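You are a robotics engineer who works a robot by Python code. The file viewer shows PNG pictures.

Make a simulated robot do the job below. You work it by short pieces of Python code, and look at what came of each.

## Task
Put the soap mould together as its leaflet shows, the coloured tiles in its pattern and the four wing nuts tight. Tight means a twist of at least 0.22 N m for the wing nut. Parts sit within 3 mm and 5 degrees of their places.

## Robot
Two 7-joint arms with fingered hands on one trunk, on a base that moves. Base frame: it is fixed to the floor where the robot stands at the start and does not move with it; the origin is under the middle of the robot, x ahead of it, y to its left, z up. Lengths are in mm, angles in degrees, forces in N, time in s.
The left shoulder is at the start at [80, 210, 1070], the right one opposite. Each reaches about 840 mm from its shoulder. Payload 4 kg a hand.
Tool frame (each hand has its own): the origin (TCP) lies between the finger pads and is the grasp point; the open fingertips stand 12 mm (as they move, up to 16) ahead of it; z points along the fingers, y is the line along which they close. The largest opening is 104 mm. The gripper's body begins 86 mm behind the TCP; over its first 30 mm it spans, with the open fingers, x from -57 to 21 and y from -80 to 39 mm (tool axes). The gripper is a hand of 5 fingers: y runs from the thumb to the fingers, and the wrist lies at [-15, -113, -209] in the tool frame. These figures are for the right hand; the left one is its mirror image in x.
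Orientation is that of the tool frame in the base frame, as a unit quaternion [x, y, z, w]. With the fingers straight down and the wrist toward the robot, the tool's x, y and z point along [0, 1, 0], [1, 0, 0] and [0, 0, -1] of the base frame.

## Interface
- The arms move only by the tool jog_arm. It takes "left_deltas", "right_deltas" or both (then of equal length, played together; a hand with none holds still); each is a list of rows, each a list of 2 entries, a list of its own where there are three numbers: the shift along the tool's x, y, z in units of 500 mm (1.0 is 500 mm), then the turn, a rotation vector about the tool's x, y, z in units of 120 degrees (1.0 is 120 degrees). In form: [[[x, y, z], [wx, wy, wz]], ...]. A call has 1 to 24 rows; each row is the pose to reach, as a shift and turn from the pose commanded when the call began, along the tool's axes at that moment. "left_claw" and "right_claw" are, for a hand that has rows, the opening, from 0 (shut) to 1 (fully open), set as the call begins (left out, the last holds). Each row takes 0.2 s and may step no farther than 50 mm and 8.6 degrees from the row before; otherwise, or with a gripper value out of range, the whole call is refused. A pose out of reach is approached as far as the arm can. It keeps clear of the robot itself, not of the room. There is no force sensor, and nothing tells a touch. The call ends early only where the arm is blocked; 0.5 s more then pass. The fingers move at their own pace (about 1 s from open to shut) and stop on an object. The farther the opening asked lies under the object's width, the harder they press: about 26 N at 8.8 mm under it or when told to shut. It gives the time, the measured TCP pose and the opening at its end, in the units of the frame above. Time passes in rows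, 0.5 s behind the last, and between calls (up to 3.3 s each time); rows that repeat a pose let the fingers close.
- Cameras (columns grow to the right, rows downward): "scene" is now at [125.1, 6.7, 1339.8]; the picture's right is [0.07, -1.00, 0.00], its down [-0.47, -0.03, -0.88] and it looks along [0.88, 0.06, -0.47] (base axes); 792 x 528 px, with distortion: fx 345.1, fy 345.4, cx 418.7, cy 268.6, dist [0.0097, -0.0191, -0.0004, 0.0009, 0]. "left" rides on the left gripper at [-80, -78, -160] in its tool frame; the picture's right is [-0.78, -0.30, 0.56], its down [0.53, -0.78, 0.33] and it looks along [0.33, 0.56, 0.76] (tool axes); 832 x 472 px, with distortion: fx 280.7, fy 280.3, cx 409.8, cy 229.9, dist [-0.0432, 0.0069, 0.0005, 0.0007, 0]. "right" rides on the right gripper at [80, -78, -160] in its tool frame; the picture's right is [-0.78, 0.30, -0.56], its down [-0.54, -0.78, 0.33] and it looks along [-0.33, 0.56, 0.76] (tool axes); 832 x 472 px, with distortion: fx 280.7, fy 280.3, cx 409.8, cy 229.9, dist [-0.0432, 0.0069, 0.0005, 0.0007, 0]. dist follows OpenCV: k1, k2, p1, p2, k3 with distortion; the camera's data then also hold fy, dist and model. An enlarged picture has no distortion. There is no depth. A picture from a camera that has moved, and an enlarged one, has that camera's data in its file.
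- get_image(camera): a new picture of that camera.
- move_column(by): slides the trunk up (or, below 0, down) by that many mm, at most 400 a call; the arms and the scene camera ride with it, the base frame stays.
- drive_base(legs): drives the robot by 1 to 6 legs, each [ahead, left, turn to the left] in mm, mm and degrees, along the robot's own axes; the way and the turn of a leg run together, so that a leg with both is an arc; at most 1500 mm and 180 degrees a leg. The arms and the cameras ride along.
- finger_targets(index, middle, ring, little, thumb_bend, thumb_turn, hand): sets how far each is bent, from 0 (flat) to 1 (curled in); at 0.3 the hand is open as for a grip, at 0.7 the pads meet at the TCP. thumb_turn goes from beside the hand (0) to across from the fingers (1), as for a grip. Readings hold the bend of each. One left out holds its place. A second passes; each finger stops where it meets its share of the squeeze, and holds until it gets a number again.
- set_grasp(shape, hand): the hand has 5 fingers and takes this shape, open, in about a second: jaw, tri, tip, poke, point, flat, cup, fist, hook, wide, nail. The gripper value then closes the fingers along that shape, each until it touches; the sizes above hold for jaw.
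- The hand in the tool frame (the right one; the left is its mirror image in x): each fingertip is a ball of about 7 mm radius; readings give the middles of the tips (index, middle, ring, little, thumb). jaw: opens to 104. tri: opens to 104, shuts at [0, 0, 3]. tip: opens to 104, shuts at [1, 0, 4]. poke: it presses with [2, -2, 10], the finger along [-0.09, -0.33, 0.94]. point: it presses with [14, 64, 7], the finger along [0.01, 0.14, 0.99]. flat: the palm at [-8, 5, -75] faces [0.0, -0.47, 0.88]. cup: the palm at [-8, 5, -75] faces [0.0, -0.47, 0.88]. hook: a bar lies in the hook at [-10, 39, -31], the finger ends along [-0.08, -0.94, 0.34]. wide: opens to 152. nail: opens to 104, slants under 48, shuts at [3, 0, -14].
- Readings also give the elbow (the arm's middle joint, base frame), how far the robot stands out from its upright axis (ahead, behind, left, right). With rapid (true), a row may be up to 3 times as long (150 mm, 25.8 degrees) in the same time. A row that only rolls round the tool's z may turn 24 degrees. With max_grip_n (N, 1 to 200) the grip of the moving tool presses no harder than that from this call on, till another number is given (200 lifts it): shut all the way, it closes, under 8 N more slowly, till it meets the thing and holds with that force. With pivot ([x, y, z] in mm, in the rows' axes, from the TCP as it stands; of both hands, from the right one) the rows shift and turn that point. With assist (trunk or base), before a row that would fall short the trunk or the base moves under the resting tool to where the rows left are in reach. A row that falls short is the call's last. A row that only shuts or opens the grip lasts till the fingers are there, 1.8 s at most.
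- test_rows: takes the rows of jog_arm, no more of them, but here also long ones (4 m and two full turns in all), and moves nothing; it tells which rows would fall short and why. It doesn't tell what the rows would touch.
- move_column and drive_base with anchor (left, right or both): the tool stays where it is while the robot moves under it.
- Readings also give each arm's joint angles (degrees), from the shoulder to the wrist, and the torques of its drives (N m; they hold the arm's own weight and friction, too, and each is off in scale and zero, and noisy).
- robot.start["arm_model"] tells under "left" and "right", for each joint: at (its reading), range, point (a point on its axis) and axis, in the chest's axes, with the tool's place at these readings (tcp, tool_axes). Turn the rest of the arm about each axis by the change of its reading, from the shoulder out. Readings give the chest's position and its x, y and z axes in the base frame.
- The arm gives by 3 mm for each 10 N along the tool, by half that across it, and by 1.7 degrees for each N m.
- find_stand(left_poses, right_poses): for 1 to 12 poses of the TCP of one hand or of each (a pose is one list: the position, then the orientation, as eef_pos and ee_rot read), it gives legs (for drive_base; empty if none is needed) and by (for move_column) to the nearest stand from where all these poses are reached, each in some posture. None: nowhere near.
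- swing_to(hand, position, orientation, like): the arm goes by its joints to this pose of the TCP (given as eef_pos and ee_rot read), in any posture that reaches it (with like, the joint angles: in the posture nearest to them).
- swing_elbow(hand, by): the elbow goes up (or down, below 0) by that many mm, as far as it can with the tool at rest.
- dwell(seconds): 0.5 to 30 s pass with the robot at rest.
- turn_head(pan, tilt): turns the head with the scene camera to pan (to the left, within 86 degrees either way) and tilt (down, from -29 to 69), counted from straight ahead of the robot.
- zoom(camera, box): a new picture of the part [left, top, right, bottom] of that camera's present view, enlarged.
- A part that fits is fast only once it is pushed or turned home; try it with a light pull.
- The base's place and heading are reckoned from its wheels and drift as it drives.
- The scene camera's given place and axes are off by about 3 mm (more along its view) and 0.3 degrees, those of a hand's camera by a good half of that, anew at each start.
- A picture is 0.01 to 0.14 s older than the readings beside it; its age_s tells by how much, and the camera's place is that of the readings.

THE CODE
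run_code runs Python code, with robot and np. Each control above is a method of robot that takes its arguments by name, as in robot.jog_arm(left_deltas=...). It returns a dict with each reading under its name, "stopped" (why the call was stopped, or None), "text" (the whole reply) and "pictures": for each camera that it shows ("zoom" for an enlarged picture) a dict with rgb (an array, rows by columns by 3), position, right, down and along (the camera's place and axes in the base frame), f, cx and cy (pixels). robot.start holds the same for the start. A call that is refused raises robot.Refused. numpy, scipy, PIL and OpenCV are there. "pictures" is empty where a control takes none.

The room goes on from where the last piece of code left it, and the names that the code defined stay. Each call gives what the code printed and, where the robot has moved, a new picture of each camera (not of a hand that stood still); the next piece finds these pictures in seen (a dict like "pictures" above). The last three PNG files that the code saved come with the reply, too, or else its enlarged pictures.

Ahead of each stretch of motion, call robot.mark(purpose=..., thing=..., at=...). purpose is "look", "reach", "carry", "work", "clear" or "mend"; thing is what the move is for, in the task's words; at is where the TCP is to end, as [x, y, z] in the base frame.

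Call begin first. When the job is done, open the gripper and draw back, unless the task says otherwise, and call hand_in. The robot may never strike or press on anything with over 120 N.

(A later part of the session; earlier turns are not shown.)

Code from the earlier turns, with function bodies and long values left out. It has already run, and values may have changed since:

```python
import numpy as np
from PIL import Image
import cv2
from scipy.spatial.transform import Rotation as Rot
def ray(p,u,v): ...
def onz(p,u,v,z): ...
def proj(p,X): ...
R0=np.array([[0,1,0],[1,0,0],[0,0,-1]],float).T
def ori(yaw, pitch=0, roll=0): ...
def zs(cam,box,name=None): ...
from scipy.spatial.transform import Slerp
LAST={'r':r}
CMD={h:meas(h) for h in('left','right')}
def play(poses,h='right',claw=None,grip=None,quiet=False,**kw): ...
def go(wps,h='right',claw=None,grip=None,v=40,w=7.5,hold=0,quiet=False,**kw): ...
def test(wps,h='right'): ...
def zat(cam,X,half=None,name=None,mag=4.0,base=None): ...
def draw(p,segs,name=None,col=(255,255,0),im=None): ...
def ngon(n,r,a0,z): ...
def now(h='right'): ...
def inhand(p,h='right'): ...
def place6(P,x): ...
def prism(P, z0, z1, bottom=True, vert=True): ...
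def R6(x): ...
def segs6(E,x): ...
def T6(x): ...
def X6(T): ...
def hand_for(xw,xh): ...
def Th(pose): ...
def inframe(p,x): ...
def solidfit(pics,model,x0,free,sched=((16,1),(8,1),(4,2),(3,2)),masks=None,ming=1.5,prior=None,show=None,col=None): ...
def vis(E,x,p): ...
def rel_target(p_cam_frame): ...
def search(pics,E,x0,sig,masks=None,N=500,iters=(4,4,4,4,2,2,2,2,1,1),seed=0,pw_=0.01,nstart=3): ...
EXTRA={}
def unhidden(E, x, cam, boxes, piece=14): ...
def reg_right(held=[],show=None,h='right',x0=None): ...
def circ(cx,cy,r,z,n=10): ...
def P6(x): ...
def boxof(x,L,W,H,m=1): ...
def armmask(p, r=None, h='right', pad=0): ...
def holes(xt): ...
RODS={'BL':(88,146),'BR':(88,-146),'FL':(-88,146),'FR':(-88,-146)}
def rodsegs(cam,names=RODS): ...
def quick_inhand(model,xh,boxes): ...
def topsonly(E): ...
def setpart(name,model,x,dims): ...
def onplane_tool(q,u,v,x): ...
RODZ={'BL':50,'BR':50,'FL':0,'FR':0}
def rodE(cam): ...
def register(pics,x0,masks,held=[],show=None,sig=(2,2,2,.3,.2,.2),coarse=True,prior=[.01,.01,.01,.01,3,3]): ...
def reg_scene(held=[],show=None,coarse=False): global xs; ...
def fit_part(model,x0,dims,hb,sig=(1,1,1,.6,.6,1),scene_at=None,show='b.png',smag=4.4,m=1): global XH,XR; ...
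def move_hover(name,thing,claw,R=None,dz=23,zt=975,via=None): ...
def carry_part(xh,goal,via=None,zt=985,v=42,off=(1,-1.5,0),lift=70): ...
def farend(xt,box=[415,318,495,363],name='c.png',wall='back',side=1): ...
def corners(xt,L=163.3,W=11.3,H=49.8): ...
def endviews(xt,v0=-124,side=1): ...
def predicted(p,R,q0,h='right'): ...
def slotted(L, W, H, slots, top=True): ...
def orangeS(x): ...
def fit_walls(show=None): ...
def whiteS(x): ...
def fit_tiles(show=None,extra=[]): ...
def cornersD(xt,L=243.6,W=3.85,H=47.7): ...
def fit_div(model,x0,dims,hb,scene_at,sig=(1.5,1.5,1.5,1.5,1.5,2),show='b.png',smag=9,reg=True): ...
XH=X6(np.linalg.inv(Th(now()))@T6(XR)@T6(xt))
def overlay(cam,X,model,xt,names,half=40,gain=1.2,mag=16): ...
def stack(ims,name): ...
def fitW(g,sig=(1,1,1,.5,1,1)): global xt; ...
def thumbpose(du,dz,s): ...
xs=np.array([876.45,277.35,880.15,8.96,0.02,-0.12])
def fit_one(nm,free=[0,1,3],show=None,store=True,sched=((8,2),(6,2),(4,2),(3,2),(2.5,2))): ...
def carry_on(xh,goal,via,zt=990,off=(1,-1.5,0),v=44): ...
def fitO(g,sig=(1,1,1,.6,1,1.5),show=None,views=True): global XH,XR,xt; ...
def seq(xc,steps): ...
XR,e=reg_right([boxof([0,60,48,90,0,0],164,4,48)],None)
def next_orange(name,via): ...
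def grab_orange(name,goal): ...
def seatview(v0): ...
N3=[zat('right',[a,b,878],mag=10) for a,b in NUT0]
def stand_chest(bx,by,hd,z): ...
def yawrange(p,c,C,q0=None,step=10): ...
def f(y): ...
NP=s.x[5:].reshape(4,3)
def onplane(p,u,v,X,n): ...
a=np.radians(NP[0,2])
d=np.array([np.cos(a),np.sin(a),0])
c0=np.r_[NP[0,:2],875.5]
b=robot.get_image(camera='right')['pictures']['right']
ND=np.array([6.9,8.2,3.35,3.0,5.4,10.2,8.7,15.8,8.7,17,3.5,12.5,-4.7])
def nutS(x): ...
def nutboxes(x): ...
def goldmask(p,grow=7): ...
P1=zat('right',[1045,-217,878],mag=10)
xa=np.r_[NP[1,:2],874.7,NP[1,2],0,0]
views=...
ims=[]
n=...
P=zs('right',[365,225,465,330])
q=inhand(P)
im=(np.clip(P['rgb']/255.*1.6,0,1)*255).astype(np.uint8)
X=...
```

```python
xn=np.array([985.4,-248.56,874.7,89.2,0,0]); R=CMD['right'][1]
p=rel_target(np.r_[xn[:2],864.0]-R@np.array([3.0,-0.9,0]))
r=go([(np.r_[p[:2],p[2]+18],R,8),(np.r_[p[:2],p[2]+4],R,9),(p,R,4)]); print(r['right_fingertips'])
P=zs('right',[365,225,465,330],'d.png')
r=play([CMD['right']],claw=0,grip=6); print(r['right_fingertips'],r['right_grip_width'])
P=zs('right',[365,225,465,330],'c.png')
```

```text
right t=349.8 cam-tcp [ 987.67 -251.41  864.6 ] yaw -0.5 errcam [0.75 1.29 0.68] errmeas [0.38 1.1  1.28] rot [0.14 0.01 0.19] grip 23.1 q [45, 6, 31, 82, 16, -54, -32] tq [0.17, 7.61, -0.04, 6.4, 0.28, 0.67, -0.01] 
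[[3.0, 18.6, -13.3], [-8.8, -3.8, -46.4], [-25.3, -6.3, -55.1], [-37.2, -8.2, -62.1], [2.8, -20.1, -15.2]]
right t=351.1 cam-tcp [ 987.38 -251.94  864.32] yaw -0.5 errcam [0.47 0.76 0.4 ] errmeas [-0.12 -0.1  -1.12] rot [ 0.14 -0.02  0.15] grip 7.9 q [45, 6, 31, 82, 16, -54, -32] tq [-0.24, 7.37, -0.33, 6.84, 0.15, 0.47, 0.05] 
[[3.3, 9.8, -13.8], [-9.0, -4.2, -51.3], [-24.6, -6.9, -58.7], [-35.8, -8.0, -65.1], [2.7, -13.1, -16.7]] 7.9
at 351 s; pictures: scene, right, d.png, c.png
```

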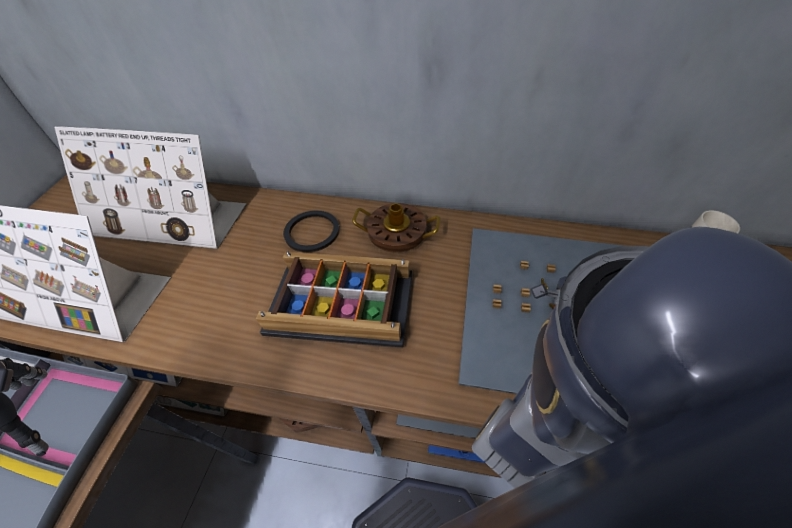

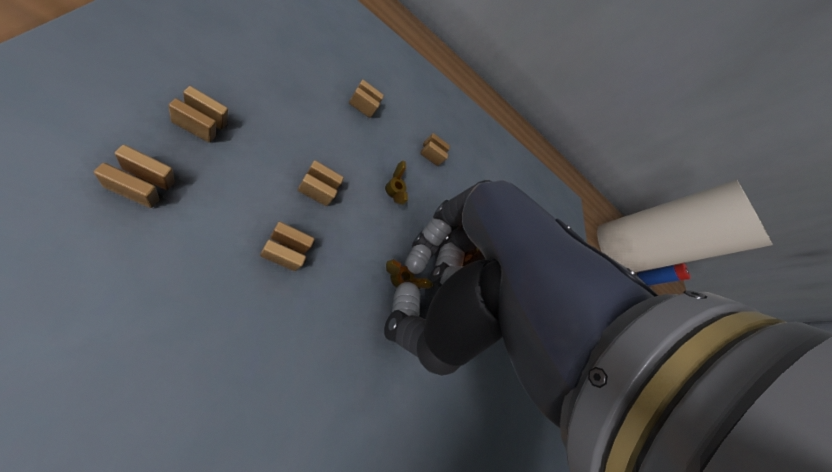

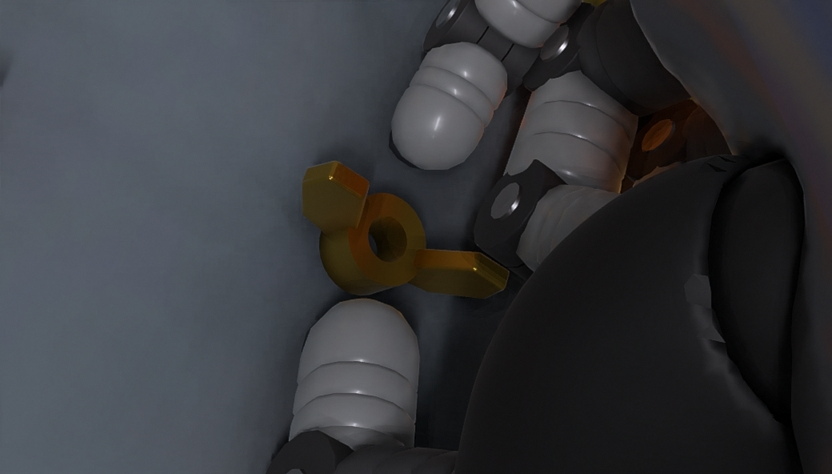

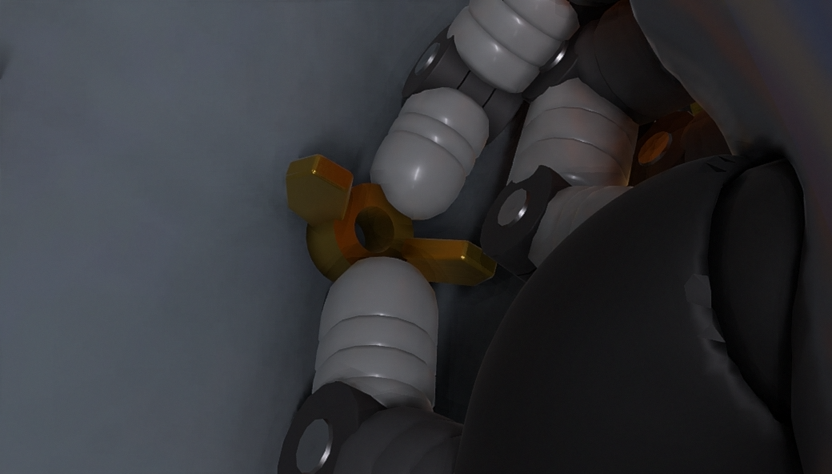

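```python
NB=[365,225,465,330]
def nutmask(p,h='right'):
    im=cv2.GaussianBlur(p['rgb'],(0,0),1.5).astype(float); sat=(im.max(2)-im.min(2))/(im.max(2)+6)
    g=((im[...,0]>im[...,2]*1.8+3)&(im[...,1]>im[...,2]*1.3+2)).astype(np.uint8)
    return g
def tipmask(p,h='right',r=None,rad=(7.6,8.6)):
    r=r or LAST['r']; q=inhand(p,h); m=np.ones(p['rgb'].shape[:2],np.uint8)
    for i,rr0,ext in((0,rad[0],[0,9,-9]),(4,rad[1],[0,-20,-4])):
        t=np.array(r[h+'_fingertips'][i])
        for s in np.linspace(0,1,8):
            X=R0@(t+s*np.array(ext)); c=proj(q,X)[0]; cv2.circle(m,(int(c[0]),int(c[1])),int(rr0*q['f']/((X-q['position'])@q['along'])),0,-1)
    return m
def nut_inhand(x0,sig=(1.5,1.5,1,6,6,6),show='a.png',zprior=1.0):
    P=zs('right',NB); q=inhand(P); m=tipmask(P); x0=np.array(x0,float)
    def model(x):
        return unhidden(nutS(x[:6]),x[:6],q['position'],nutboxes(x),piece=3.0)
    x1,sc=search([q],model(x0),x0,sig,[m])
    E=model(x1); x1,e,n=solidfit([q],lambda x:E,x1,range(6),sched=((6,2),(4,2),(3,2)),masks=[m],prior=[.05,.05,zprior,.05,.05,.05])
    im=(np.clip(P['rgb']/255.*1.8,0,1)*255).astype(np.uint8)
    if show: draw(q,segs6(E,x1)[vis(E,x1,q)>0],show,col=(255,0,0),im=im)
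    print('nut in hand',x1,sc,e,n); return x1
xh=nut_inhand([-1.5,4.5,10.3,89,0,0])
```

```text
nut in hand [-1.24  5.22 10.27 91.93 -0.85 -0.6 ] 0.3 0.43 58
at 351 s; pictures: a.png
```

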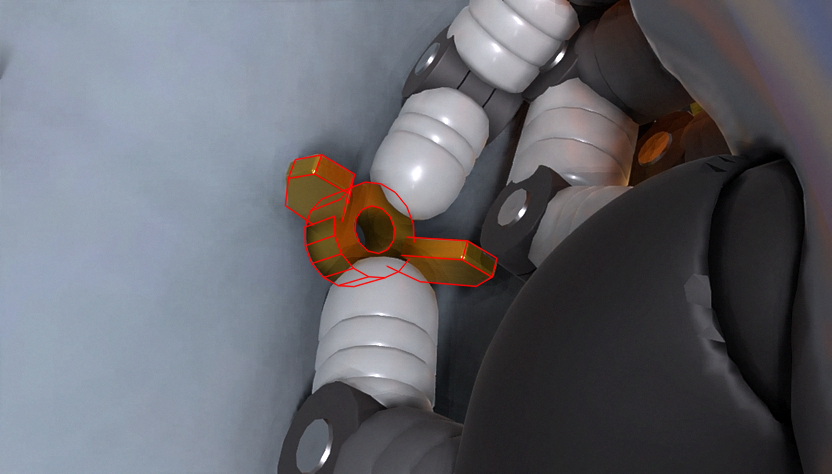

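```python
robot.mark(purpose='carry',thing='wing nut',at=[812,115,925])
c,Rc=CMD['right']
r=go([(c+[0,0,14],Rc,7)]); print(r['right_fingertips'],r['right_grip_width'])
xh=nut_inhand(xh,sig=(1.5,1.5,1,6,10,10))
```

```text
right t=352.0 cam-tcp [ 986.75 -251.81  878.54] yaw -0.6 errcam [-0.17  0.88  0.62] errmeas [-0.02  0.5   0.58] rot [ 0.06 -0.02  0.12] grip 6.7 q [45, 6, 31, 84, 15, -57, -32] tq [0.38, 8.23, -0.07, 6.48, 0.27, 0.54, 0.0] 
[[4.3, 8.0, -13.3], [-8.5, -3.3, -57.4], [-25.7, -6.5, -65.0], [-35.1, -6.1, -69.6], [2.1, -13.5, -14.7]] 6.7
nut in hand [-1.69  5.17  9.56 94.76 -3.27  1.54] 0.29 0.38 59
at 352 s; pictures: scene, right, a.png
```

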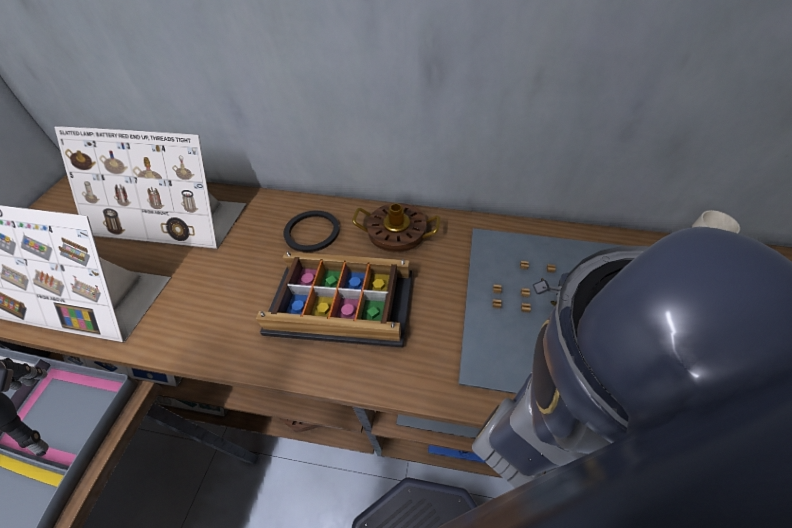

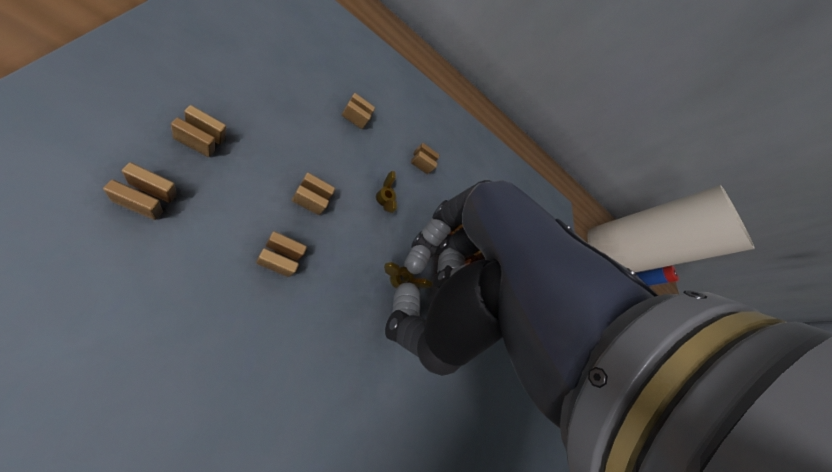

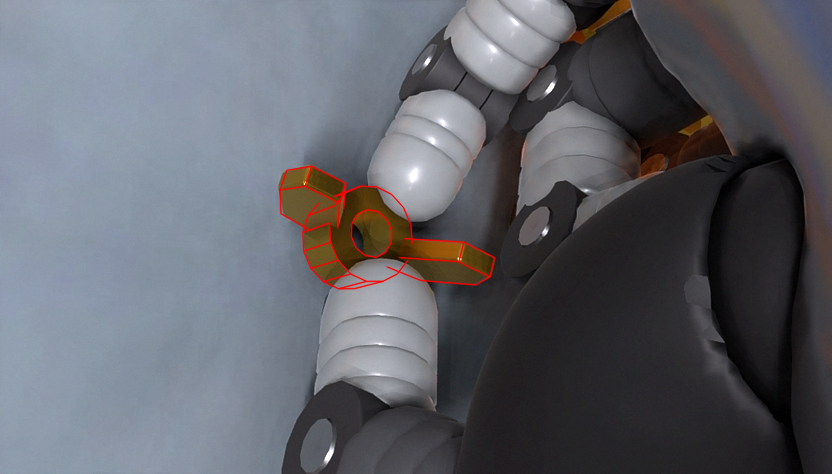

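```python
c,Rc=CMD['right']
w=[(c+[-3,3,10],Rc,10),(np.array([930,-200,890.]),ori(20)),(np.array([830,-5,890.]),ori(105))]
test(w); r=go(w,v=35,w=8.3); print(r['right_fingertips'],r['right_grip_width'])
xh=nut_inhand(xh,sig=(1.5,1.5,1,6,10,10))
```

```text
every row is in reach
right fingertips at the last pose, as now bent (base frame): [[823.0, 3.0, 902.0], [839.0, -6.0, 947.0], [855.0, -4.0, 954.0], [866.0, -1.0, 959.0], [831.0, -17.0, 904.0]]
right t=355.5 cam-tcp [829.8   -4.18 890.26] yaw 105.3 errcam [-0.2   0.82  0.26] errmeas [-0.1  0.9  0. ] rot [0.01 0.06 0.25] grip 0.0 q [26, 1, 17, 91, 36, -97, -96] tq [0.15, 6.48, 0.33, 5.58, 0.69, -0.24, -0.01] 
[[4.2, 3.0, -14.3], [-8.7, -4.2, -56.4], [-24.6, -6.1, -64.3], [-36.3, -6.5, -68.5], [3.2, -6.7, -15.3]] 0.0
nut in hand [ -2.8    4.4    9.05 104.17  -5.73  -4.5 ] 0.02 0.01 9
at 355 s; pictures: scene, right, a.png
```

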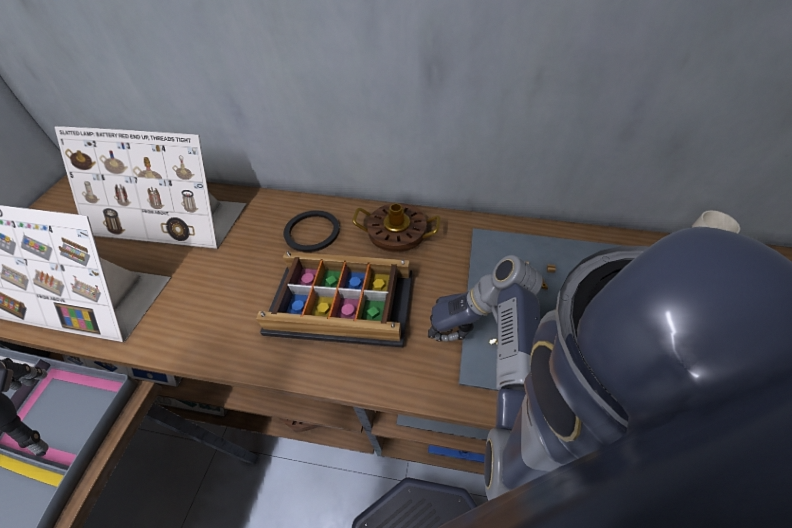

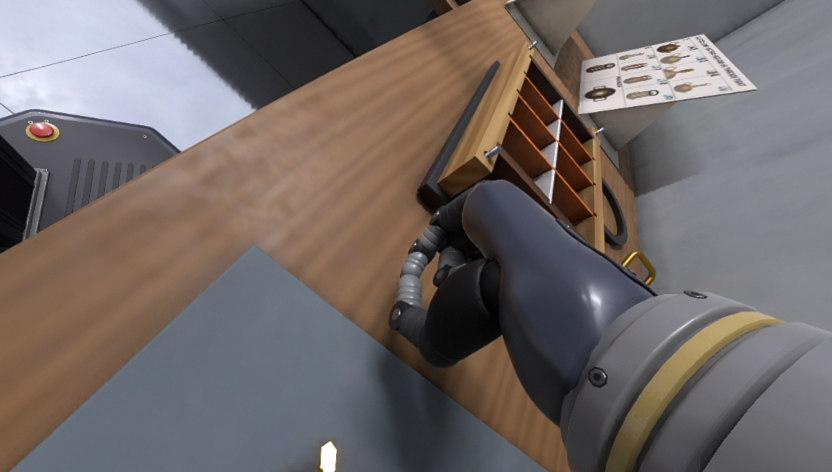

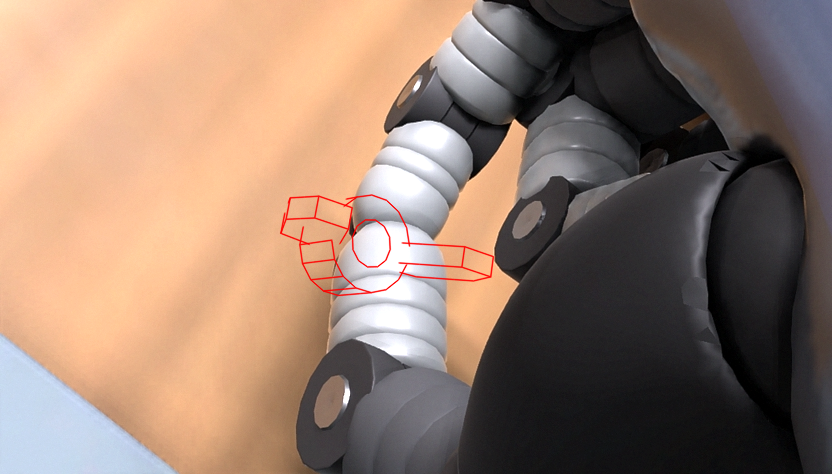

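```python
P=zs('right',[270,405,390,472],'c.png'); S1=zs('scene',[463,321,523,361],'d.png')
b=robot.get_image(camera='right')['pictures']['right']; s=robot.get_image(camera='scene')['pictures']['scene']
print(onz(b,329,457,872),onz(s,493,341,872))
```

```text
[ 858.7  -104.99  872.  ] [ 860.18 -103.25  872.  ]
at 355 s; pictures: c.png, d.png
```

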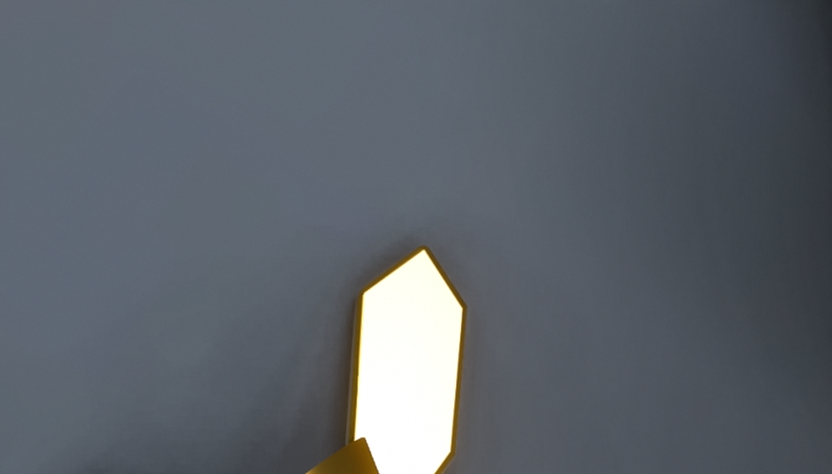

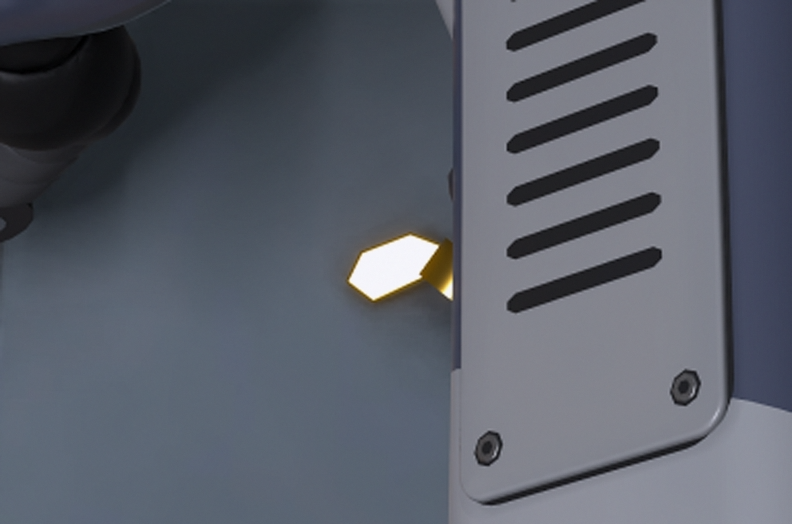

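```python
NP[1]=[1045.25,-216.8,24.0]
def wing_pose(k,sgn,z,r_=12.7,ctr=(0.6,-1.2)):
    # sgn=+1: hub lies along +wing direction from the pinch
    a=NP[k,2]+(0 if sgn>0 else 180); yaw=(a-90+180)%360-180; R=ori(yaw)
    return np.r_[NP[k,:2],z]-R@np.array([r_+ctr[0],ctr[1],0]),R,yaw
p,R,yaw=wing_pose(1,1,905); print(p,yaw)
robot.mark(purpose='reach',thing='wing nut',at=[round(p[0]),round(p[1]),881])
c,Rc=CMD['right']
go([(np.array([850,-35,935.]),ori(85))],v=30,w=8.3,claw=.2,quiet=True)
LAST['r']=robot.set_grasp(shape='tip',hand='right')
w=[(np.array([940,-130,940.]),ori(10)),(np.r_[p[:2]+[-5,5],925],R),(p+[0,-.5,0],R,12)]
test(w); r=go(w,v=48,w=8.4,claw=.135,grip=8); print(r['right_fingertips'],r['right_grip_width'])
P=zs('right',[345,235,465,345],'c.png'); S1=zs('scene',[470,321,530,361],'d.png')
```

```text
[1033.59 -223.31  905.  ] -66.0
every row is in reach
right fingertips at the last pose, as now bent (base frame): [[1056.0, -275.0, 901.0], [1024.0, -224.0, 951.0], [1007.0, -227.0, 959.0], [997.0, -230.0, 966.0], [1010.0, -170.0, 902.0]]
right t=362.9 cam-tcp [1034.78 -221.64  904.07] yaw -65.7 errcam [ 1.19  2.17 -0.93] errmeas [ 0.21  2.11 -1.1 ] rot [-0.08 -0.11  0.3 ] grip 11.8 q [36, 20, 15, 72, -39, -77, 68] tq [-0.06, 10.32, -0.62, 5.97, -0.8, 0.33, 0.07] 
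[[-1.0, 12.7, 3.9], [-9.0, -3.9, -47.2], [-24.4, -7.2, -56.1], [-35.9, -7.7, -62.2], [0.0, -15.4, 3.2]] 11.8
at 363 s; pictures: scene, right, c.png, d.png
```

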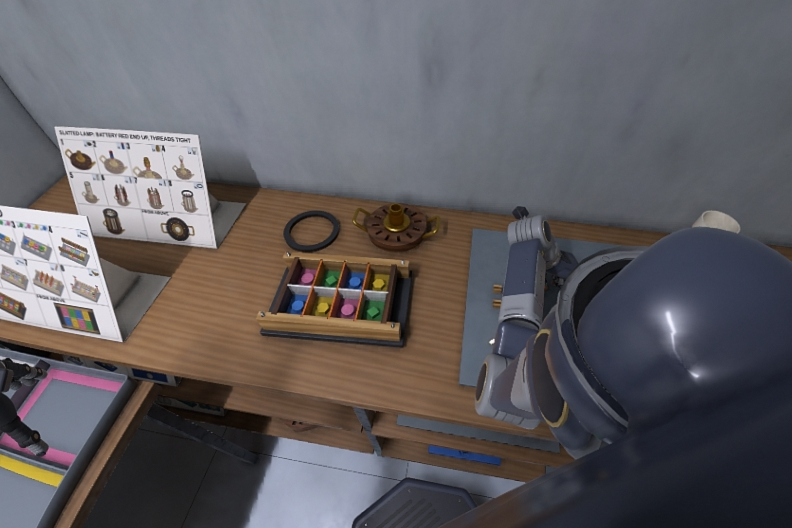

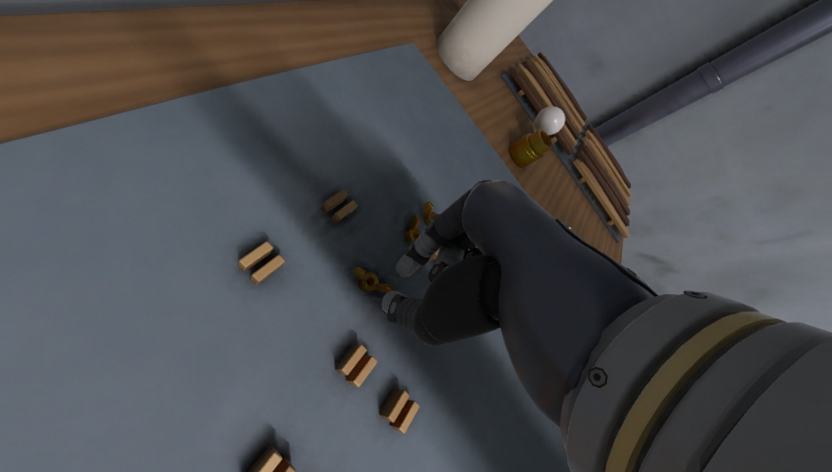

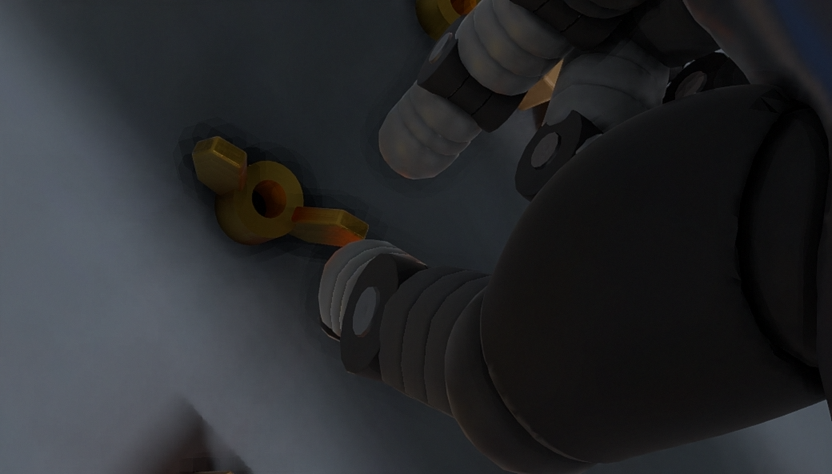

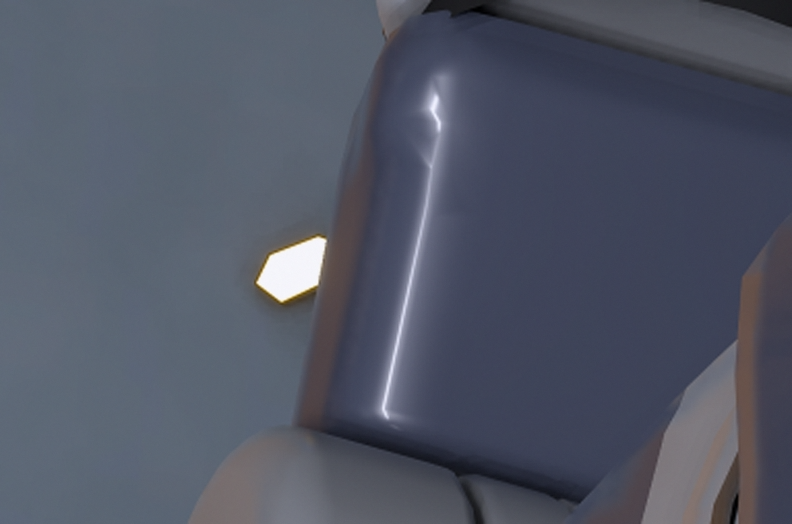

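```python
NB=[345,240,455,320]
def tipmask(p,h='right',r=None):
    r=r or LAST['r']; q=inhand(p,h); m=np.ones(p['rgb'].shape[:2],np.uint8); nail=r[h+'_shape']=='nail'
    for i,rr0,ext in((0,7.6,[0,9,-9] if nail else [0,9,-12]),(4,8.6,[0,-20,-4] if nail else [0,-12,-18])):
        t=np.array(r[h+'_fingertips'][i])
        for s in np.linspace(0,1,8):
            X=R0@(t+s*np.array(ext)); c=proj(q,X)[0]; cv2.circle(m,(int(c[0]),int(c[1])),int((rr0+s)*q['f']/((X-q['position'])@q['along'])),0,-1)
    return m
def nut_on_mat(k,show='b.png'):
    x0=np.r_[NP[k,:2],874.7,NP[k,2],0,0]; P=zat('right',x0[:3],mag=9); m=tipmask(P)
    x1,sc=search([P],nutS(x0),x0,(2,2,0,4,0,0),[m]); E=unhidden(nutS(x1),x1,P['position'],nutboxes(x1),piece=3)
    x1,e,n=solidfit([P],lambda x:E,x1,[0,1,3],sched=((6,2),(4,2)),masks=[m]); print('nut',k,x1,sc,e,n)
    im=(np.clip(P['rgb']/255.*2,0,1)*255).astype(np.uint8); draw(P,segs6(E,x1)[vis(E,x1,P)>0],show,col=(255,0,0),im=im); NP[k]=x1[[0,1,3]]; return x1
def pinch_wing(k,sgn,z=882.7,grip=8):
    nut_on_mat(k); p,R,yaw=wing_pose(k,sgn,z,12.6,(0.3,-1.3)); p=rel_target(p)
    r=go([(np.r_[p[:2],p[2]+16],R,8),(np.r_[p[:2],p[2]+4],R,9),(p,R,4)])
    print('before closing',X6(np.linalg.inv(Th(now()))@T6(np.r_[NP[k,:2],874.7,NP[k,2],0,0])))
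    r=play([CMD['right']],claw=0,grip=grip); print(r['right_fingertips'],r['right_grip_width'])
    return nut_inhand([-1.3,12.9,874.7-now()[0][2],90,0,0])
xh=pinch_wing(1,1)
```

```text
nut 1 [1045.44 -216.66  874.7    24.11    0.      0.  ] 0.31 0.9 155
right t=364.3 cam-tcp [1032.82 -224.15  882.38] yaw -65.8 errcam [-0.18  1.13 -1.25] errmeas [-1.41  1.88 -1.93] rot [-0.08 -0.09  0.08] grip 11.8 q [36, 20, 16, 69, -40, -73, 70] tq [0.13, 10.46, -0.36, 5.96, -0.82, 0.19, -0.02] 
before closing [-1.68 14.57 -7.69 89.92  0.11  0.05]
right t=365.2 cam-tcp [1032.7  -224.36  882.42] yaw -65.8 errcam [-0.3   0.92 -1.21] errmeas [-1.51  1.68 -1.83] rot [-0.09 -0.06  0.06] grip 0.0 q [36, 20, 16, 69, -40, -73, 70] tq [-0.34, 10.45, -0.71, 6.05, -0.75, 0.18, 0.03] 
[[1.1, 6.5, 5.3], [-9.1, -3.5, -48.9], [-24.4, -7.2, -56.1], [-35.9, -7.7, -62.2], [-0.1, -7.6, 3.3]] 0.0
nut in hand [-0.39 12.48 -8.47 93.79  1.7  -3.36] 0.29 0.42 68
at 365 s; pictures: scene, right, b.png, a.png
```

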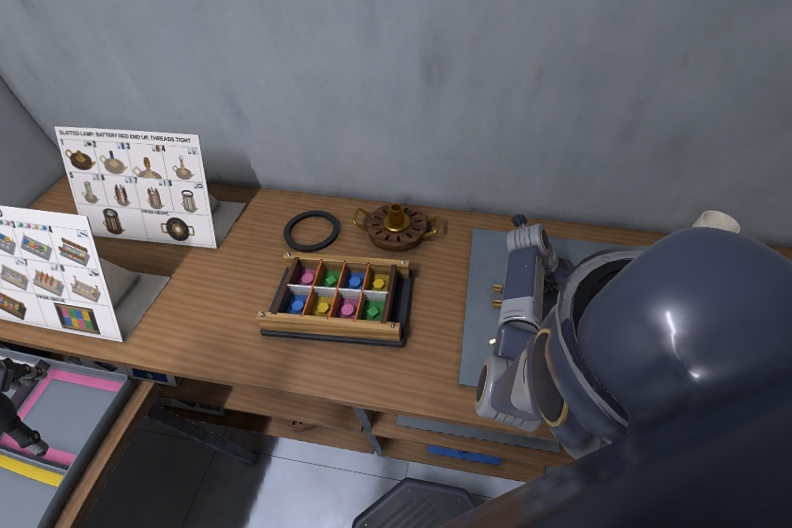

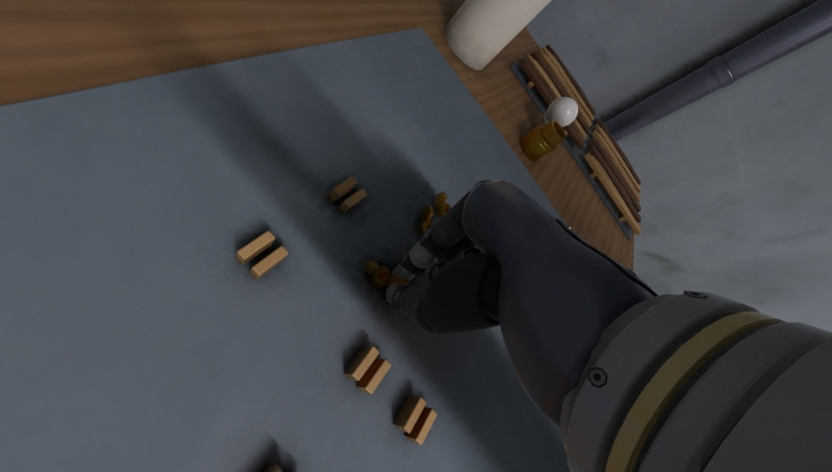

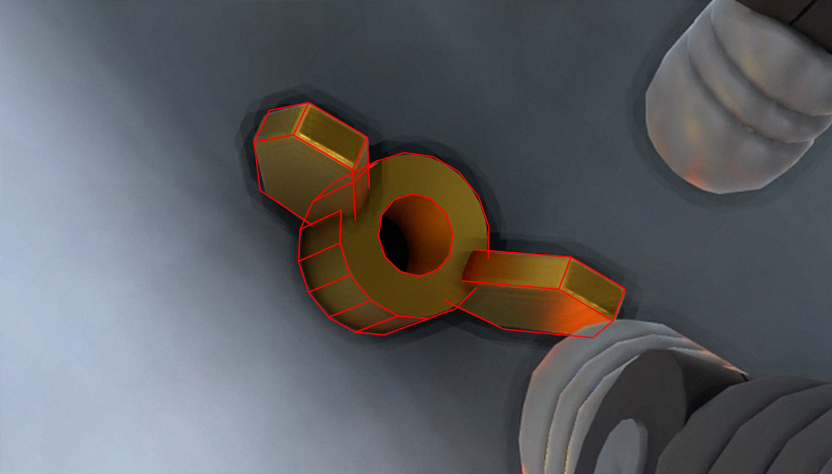

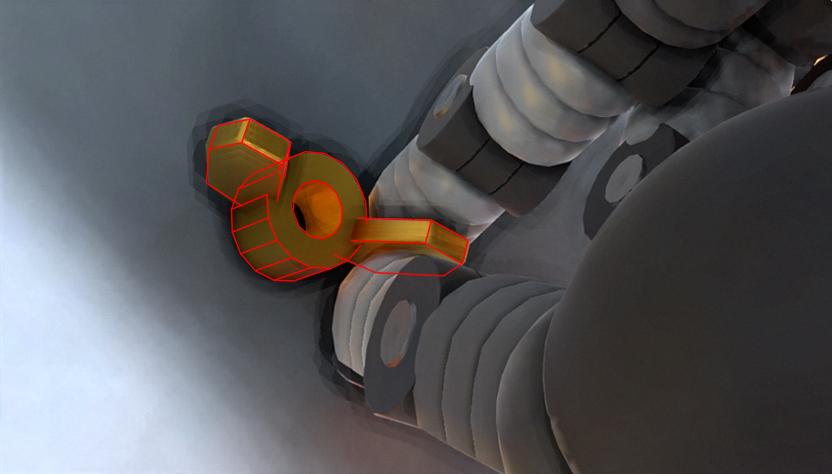

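```python
robot.mark(purpose='carry',thing='wing nut',at=[812,115,950])
c,Rc=CMD['right']
r=go([(c+[0,0,10],Rc,6),(c+[-6,3,24],Rc,10)]); print(r['right_fingertips'],r['right_grip_width'])
xh=nut_inhand(xh,sig=(1.5,1.5,1,8,10,10))
```

```text
right t=366.8 cam-tcp [1025.72 -220.58  907.49] yaw -65.7 errcam [-1.29  1.7  -0.14] errmeas [-0.61  0.58 -1.53] rot [-0.03 -0.09  0.18] grip 0.0 q [35, 19, 16, 75, -39, -78, 68] tq [-0.01, 10.07, -0.59, 6.43, -0.82, 0.29, 0.06] 
[[1.3, 5.8, 3.6], [-9.0, -1.9, -59.2], [-25.3, -4.7, -65.1], [-36.7, -6.4, -71.1], [-0.1, -7.2, 2.5]] 0.0
nut in hand [-0.71 12.4  -8.42 94.83  5.98 -1.86] 0.29 0.35 72
at 367 s; pictures: scene, right, a.png
```

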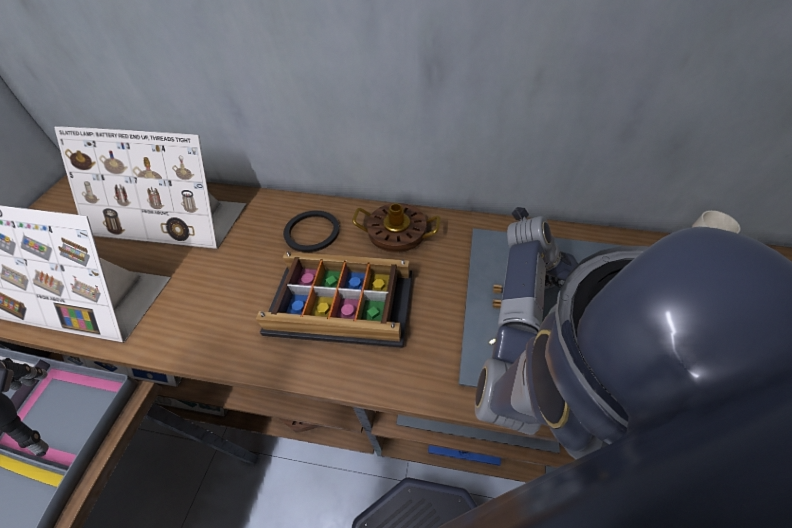

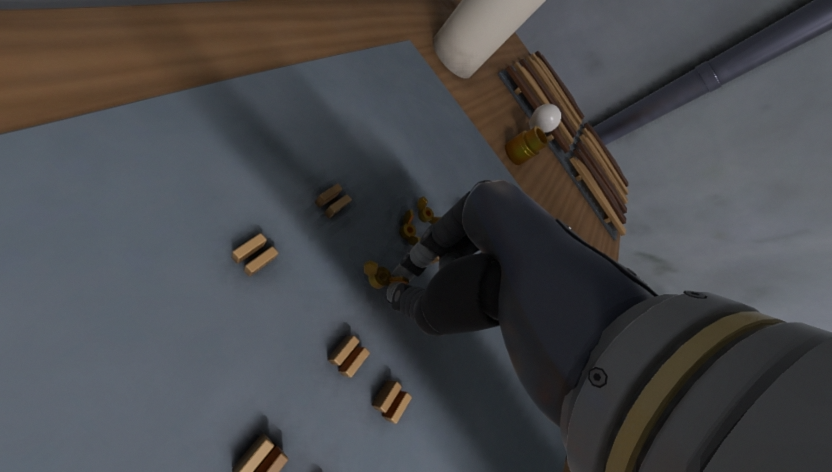

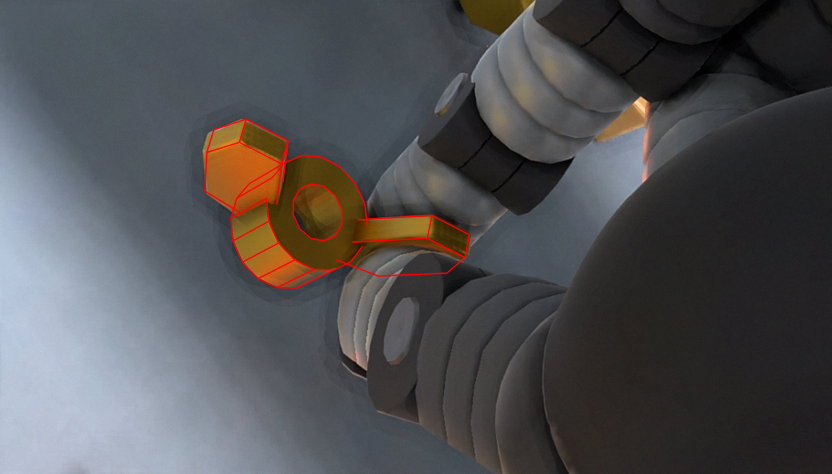

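```python
w=[(np.array([950,-130,908.]),ori(5)),(np.array([850,10,908.]),ori(100))]
test(w); r=go(w,v=35,w=8.4); print(r['right_fingertips'],r['right_grip_width'])
xh=nut_inhand(xh,sig=(1.5,1.5,1,8,10,10))
```

```text
every row is in reach
right fingertips at the last pose, as now bent (base frame): [[847.0, 16.0, 903.0], [859.0, 10.0, 966.0], [875.0, 10.0, 972.0], [887.0, 11.0, 978.0], [851.0, 4.0, 904.0]]
right t=371.9 cam-tcp [850.32  10.95 907.1 ] yaw 100.1 errcam [ 0.32  0.95 -0.9 ] errmeas [-0.5  0.5 -0.8] rot [ 0.2  -0.07  0.07] grip 0.0 q [26, 4, 16, 92, 36, -96, -89] tq [0.14, 7.28, 0.17, 5.7, 0.61, -0.12, -0.01] 
[[1.3, 5.8, 3.6], [-9.0, -1.9, -59.2], [-25.3, -4.7, -65.1], [-36.7, -6.4, -71.1], [-0.1, -7.2, 2.5]] 0.0
nut in hand [-0.53 12.24 -9.11 94.82  5.83 -1.84] 0.3 0.26 68
at 372 s; pictures: scene, right, a.png
```

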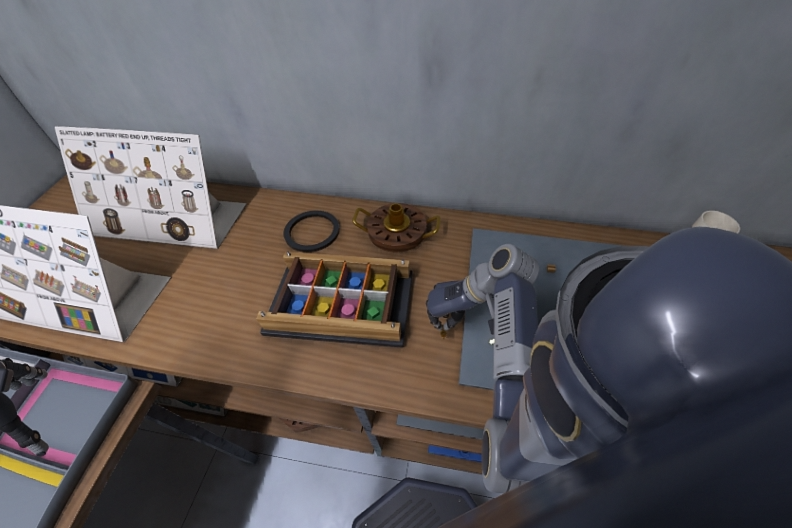

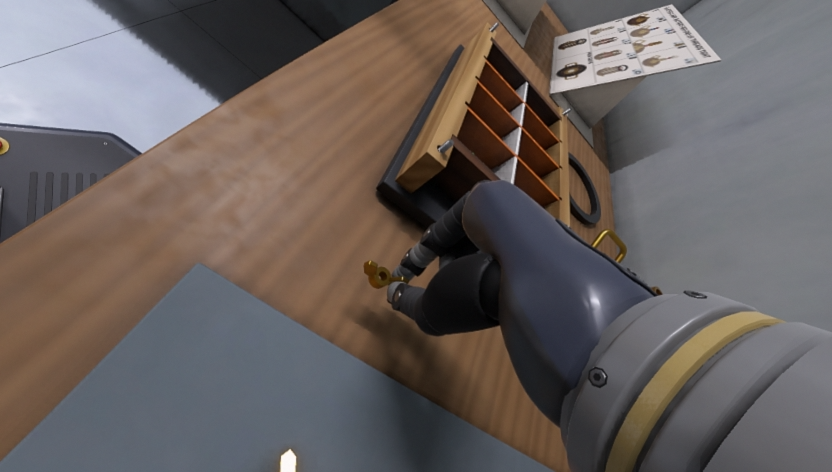

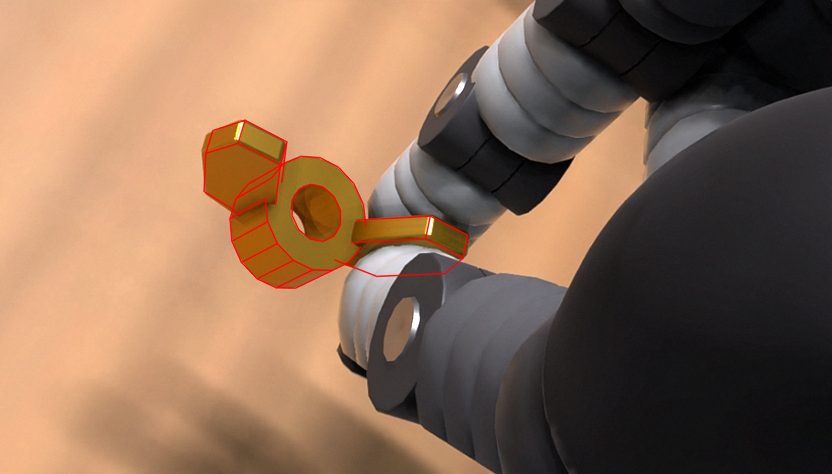

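```python
print(RODS,RODZ)
ROD={'FR':np.array([-88.,-146]),'BR':np.array([88.,-146]),'FL':np.array([-88.,146]),'BL':np.array([88.,146])}
goal=np.array([*ROD['FR'],76.5,216,0,0]); xh[2]=-8.7
p,R=hand_for(P6(goal),xh); p=p+[0,-1,0]; c,Rc=CMD['right']
w=[(np.array([845,20,955.]),Slerp([0,1],Rot.from_matrix([Rc,R]))(.4).as_matrix()),(p+[3,-15,10],R),(p,R,8)]
test(w); r=go(w,v=32,w=7); print(r['right_fingertips'])
xh=nut_inhand(xh,sig=(1,1,.5,4,4,4))
P=zat('scene',xs[:3]+R6(xs)@np.array([-88,-146,68.]),mag=20,name='c.png')
```

```text
{'BL': (88, 146), 'BR': (88, -146), 'FL': (-88, 146), 'FR': (-88, -146)} {'BL': 50, 'BR': 50, 'FL': 50, 'FR': 50}
every row is in reach
right fingertips at the last pose, as now bent (base frame): [[816.0, 127.0, 960.0], [832.0, 121.0, 1022.0], [847.0, 128.0, 1028.0], [857.0, 135.0, 1034.0], [825.0, 117.0, 960.0]]
right t=373.8 cam-tcp [822.08 121.67 962.71] yaw 130.0 errcam [ 0.4  -0.02 -1.58] errmeas [-0.08  1.11 -2.59] rot [0.02 0.03 0.24] grip 0.0 q [16, 19, 7, 83, 42, -107, -93] tq [-0.32, 10.12, 0.19, 5.68, 0.7, -0.03, 0.06] 
[[1.3, 5.8, 3.6], [-9.0, -1.9, -59.2], [-25.3, -4.7, -65.1], [-36.7, -6.4, -71.1], [-0.1, -7.2, 2.5]]
nut in hand [-0.59 12.25 -8.98 95.51  6.33 -1.1 ] 0.29 0.32 72
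at 374 s; pictures: scene, right, a.png, c.png
```

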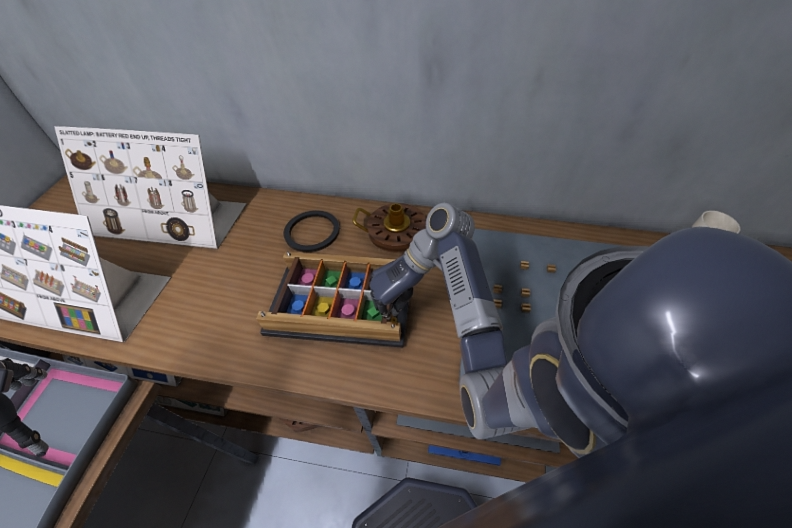

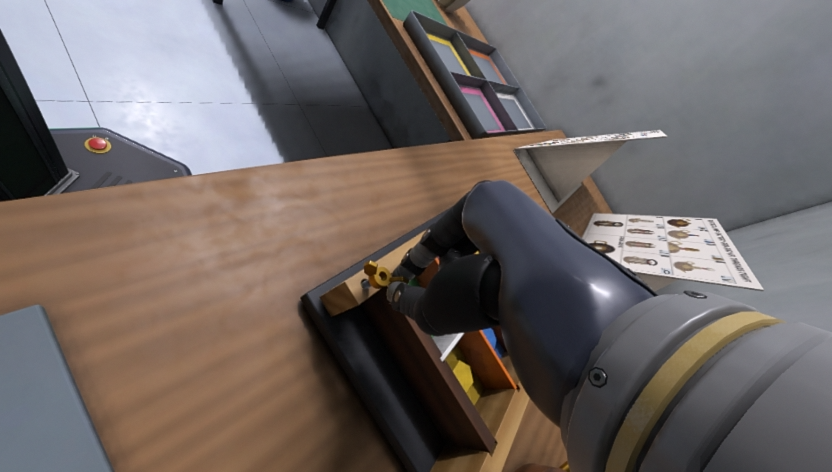

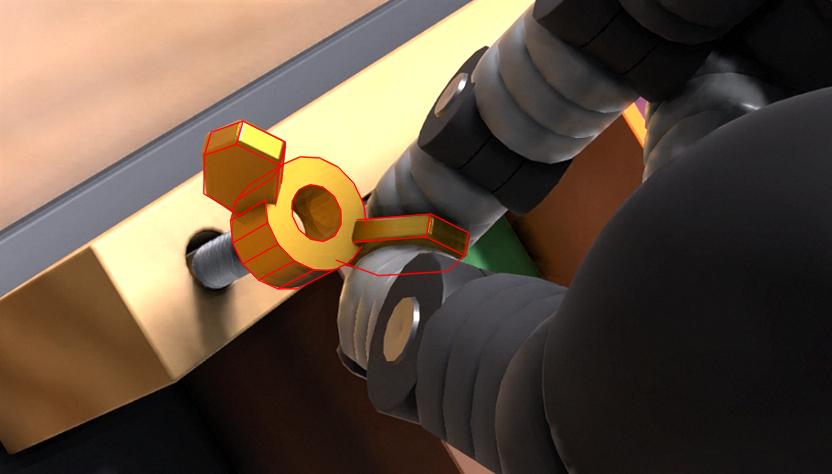

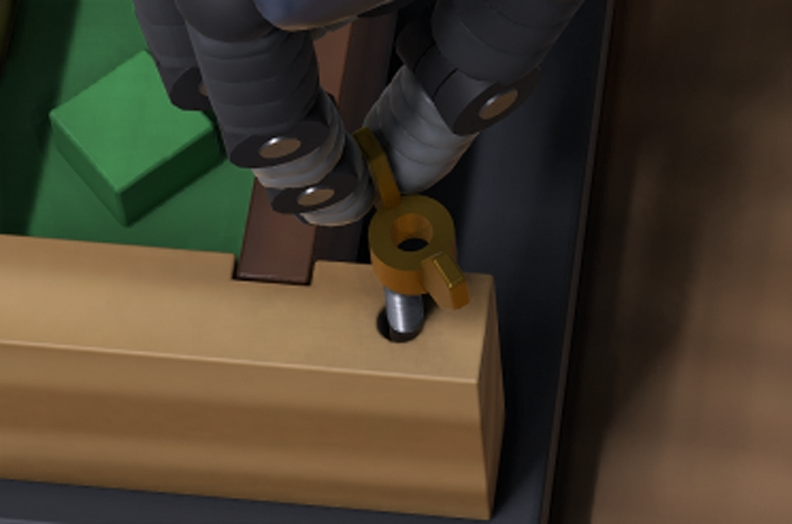

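```python
def rodmodel(cam,z0=51,z1=60.5):
    def m(x):
        d=(np.array(cam)-x[:3])[:2]; d/=np.linalg.norm(d); t=np.r_[-d[1],d[0],0]*2.95; nn=np.r_[d,0]
        return [(s*t+[0,0,z0],s*t+[0,0,z1],nn,nn) for s in(1,-1)]
    return m
def scene_tipmask(P,r=None,h='right'):
    r=r or LAST['r']; tp,R=now(h); m=np.ones(P['rgb'].shape[:2],np.uint8); off=xs[:3]-XR[:3]
    for i,rr0,ext in((0,7.6,[0,9,-12]),(4,8.6,[0,-12,-18])):
        t=np.array(r[h+'_fingertips'][i])
        for s in np.linspace(0,2,12):
            X=tp+off+R@(t+s*np.array(ext)); c=proj(P,X)[0]; cv2.circle(m,(int(c[0]),int(c[1])),int((rr0+s)*P['f']/((X-P['position'])@P['along'])),0,-1)
    return m
def fit_nut(rod,xh0,use_scene=True,show='c.png',sig=(1,1,1,3,3,3),reg=True):
    global XR,XH,xn
    if reg:
        XR,e1=reg_right([],'a.png'); print('R',XR,e1)
        if use_scene: _,e2=reg_scene([]); print('S',xs,e2)
    x0=X6(np.linalg.inv(T6(XR))@Th(now())@T6(xh0))
    P=zs('right',NB); pics=[inframe(P,XR)]; ms=[tipmask(P)]; raw=[P]
    if use_scene:
        P=zat('scene',xs[:3]+R6(xs)@np.r_[ROD[rod],66.],mag=20); pics.append(inframe(P,xs)); ms.append(scene_tipmask(P)); raw.append(P)
    def model(x):
        E=nutS(x[:6])
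        return unhidden(E,x[:6],pics[0]['position'],nutboxes(x),piece=3.0)
    x1,sc=search(pics,model(x0),x0,sig,ms); E=model(x1)
    xn,e,n=solidfit(pics,lambda x:E,x1,range(6),sched=((6,2),(4,2),(3,2)),masks=ms,prior=[.05,.05,.3 if use_scene else 2,.05,.05,.05])
    XH=X6(np.linalg.inv(Th(now()))@T6(XR)@T6(xn)); base=place6([[0,0,-8.2]],xn)[0]
    print('nut',xn,sc,e,n,'base',base,'in hand',XH)
    ims=[]
    for p in pics:
        im=(np.clip(p['rgb']/255.*1.4,0,1)*255).astype(np.uint8); En=nutS(xn); im=draw(p,segs6(En,xn)[vis(En,xn,p)>0],col=(255,0,0),im=im)
        xr=np.r_[ROD[rod],0,0,0,0]; im=draw(p,list(segs6(rodmodel(p['position'],50,61)(xr),xr))+list(segs6(circ(0,0,3,50)+circ(0,0,2,62),xr)),col=(0,255,0),im=im)
        im=draw(p,segs6(EXTRA['front' if rod[0]=='F' else 'back'],np.zeros(6)),col=(0,160,255),im=im); ims.append(im)
    if show: stack(ims,show)
    return pics
pics=fit_nut('FR',xh)
```

```text
R [877.56 271.11 878.58   8.38   0.01   0.47] (0.1, 0.2, 236)
S [876.7  277.27 880.32   8.93   0.02  -0.48] (0.0, 0.29, 783)
nut [ -87.77 -146.     74.56 -142.52    1.1     1.09] 0.19 0.5 105 base [ -87.55 -146.02   66.36] in hand [-0.76 12.4  -8.57 95.93  6.64 -1.21]
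at 374 s; pictures: a.png, c.png
```

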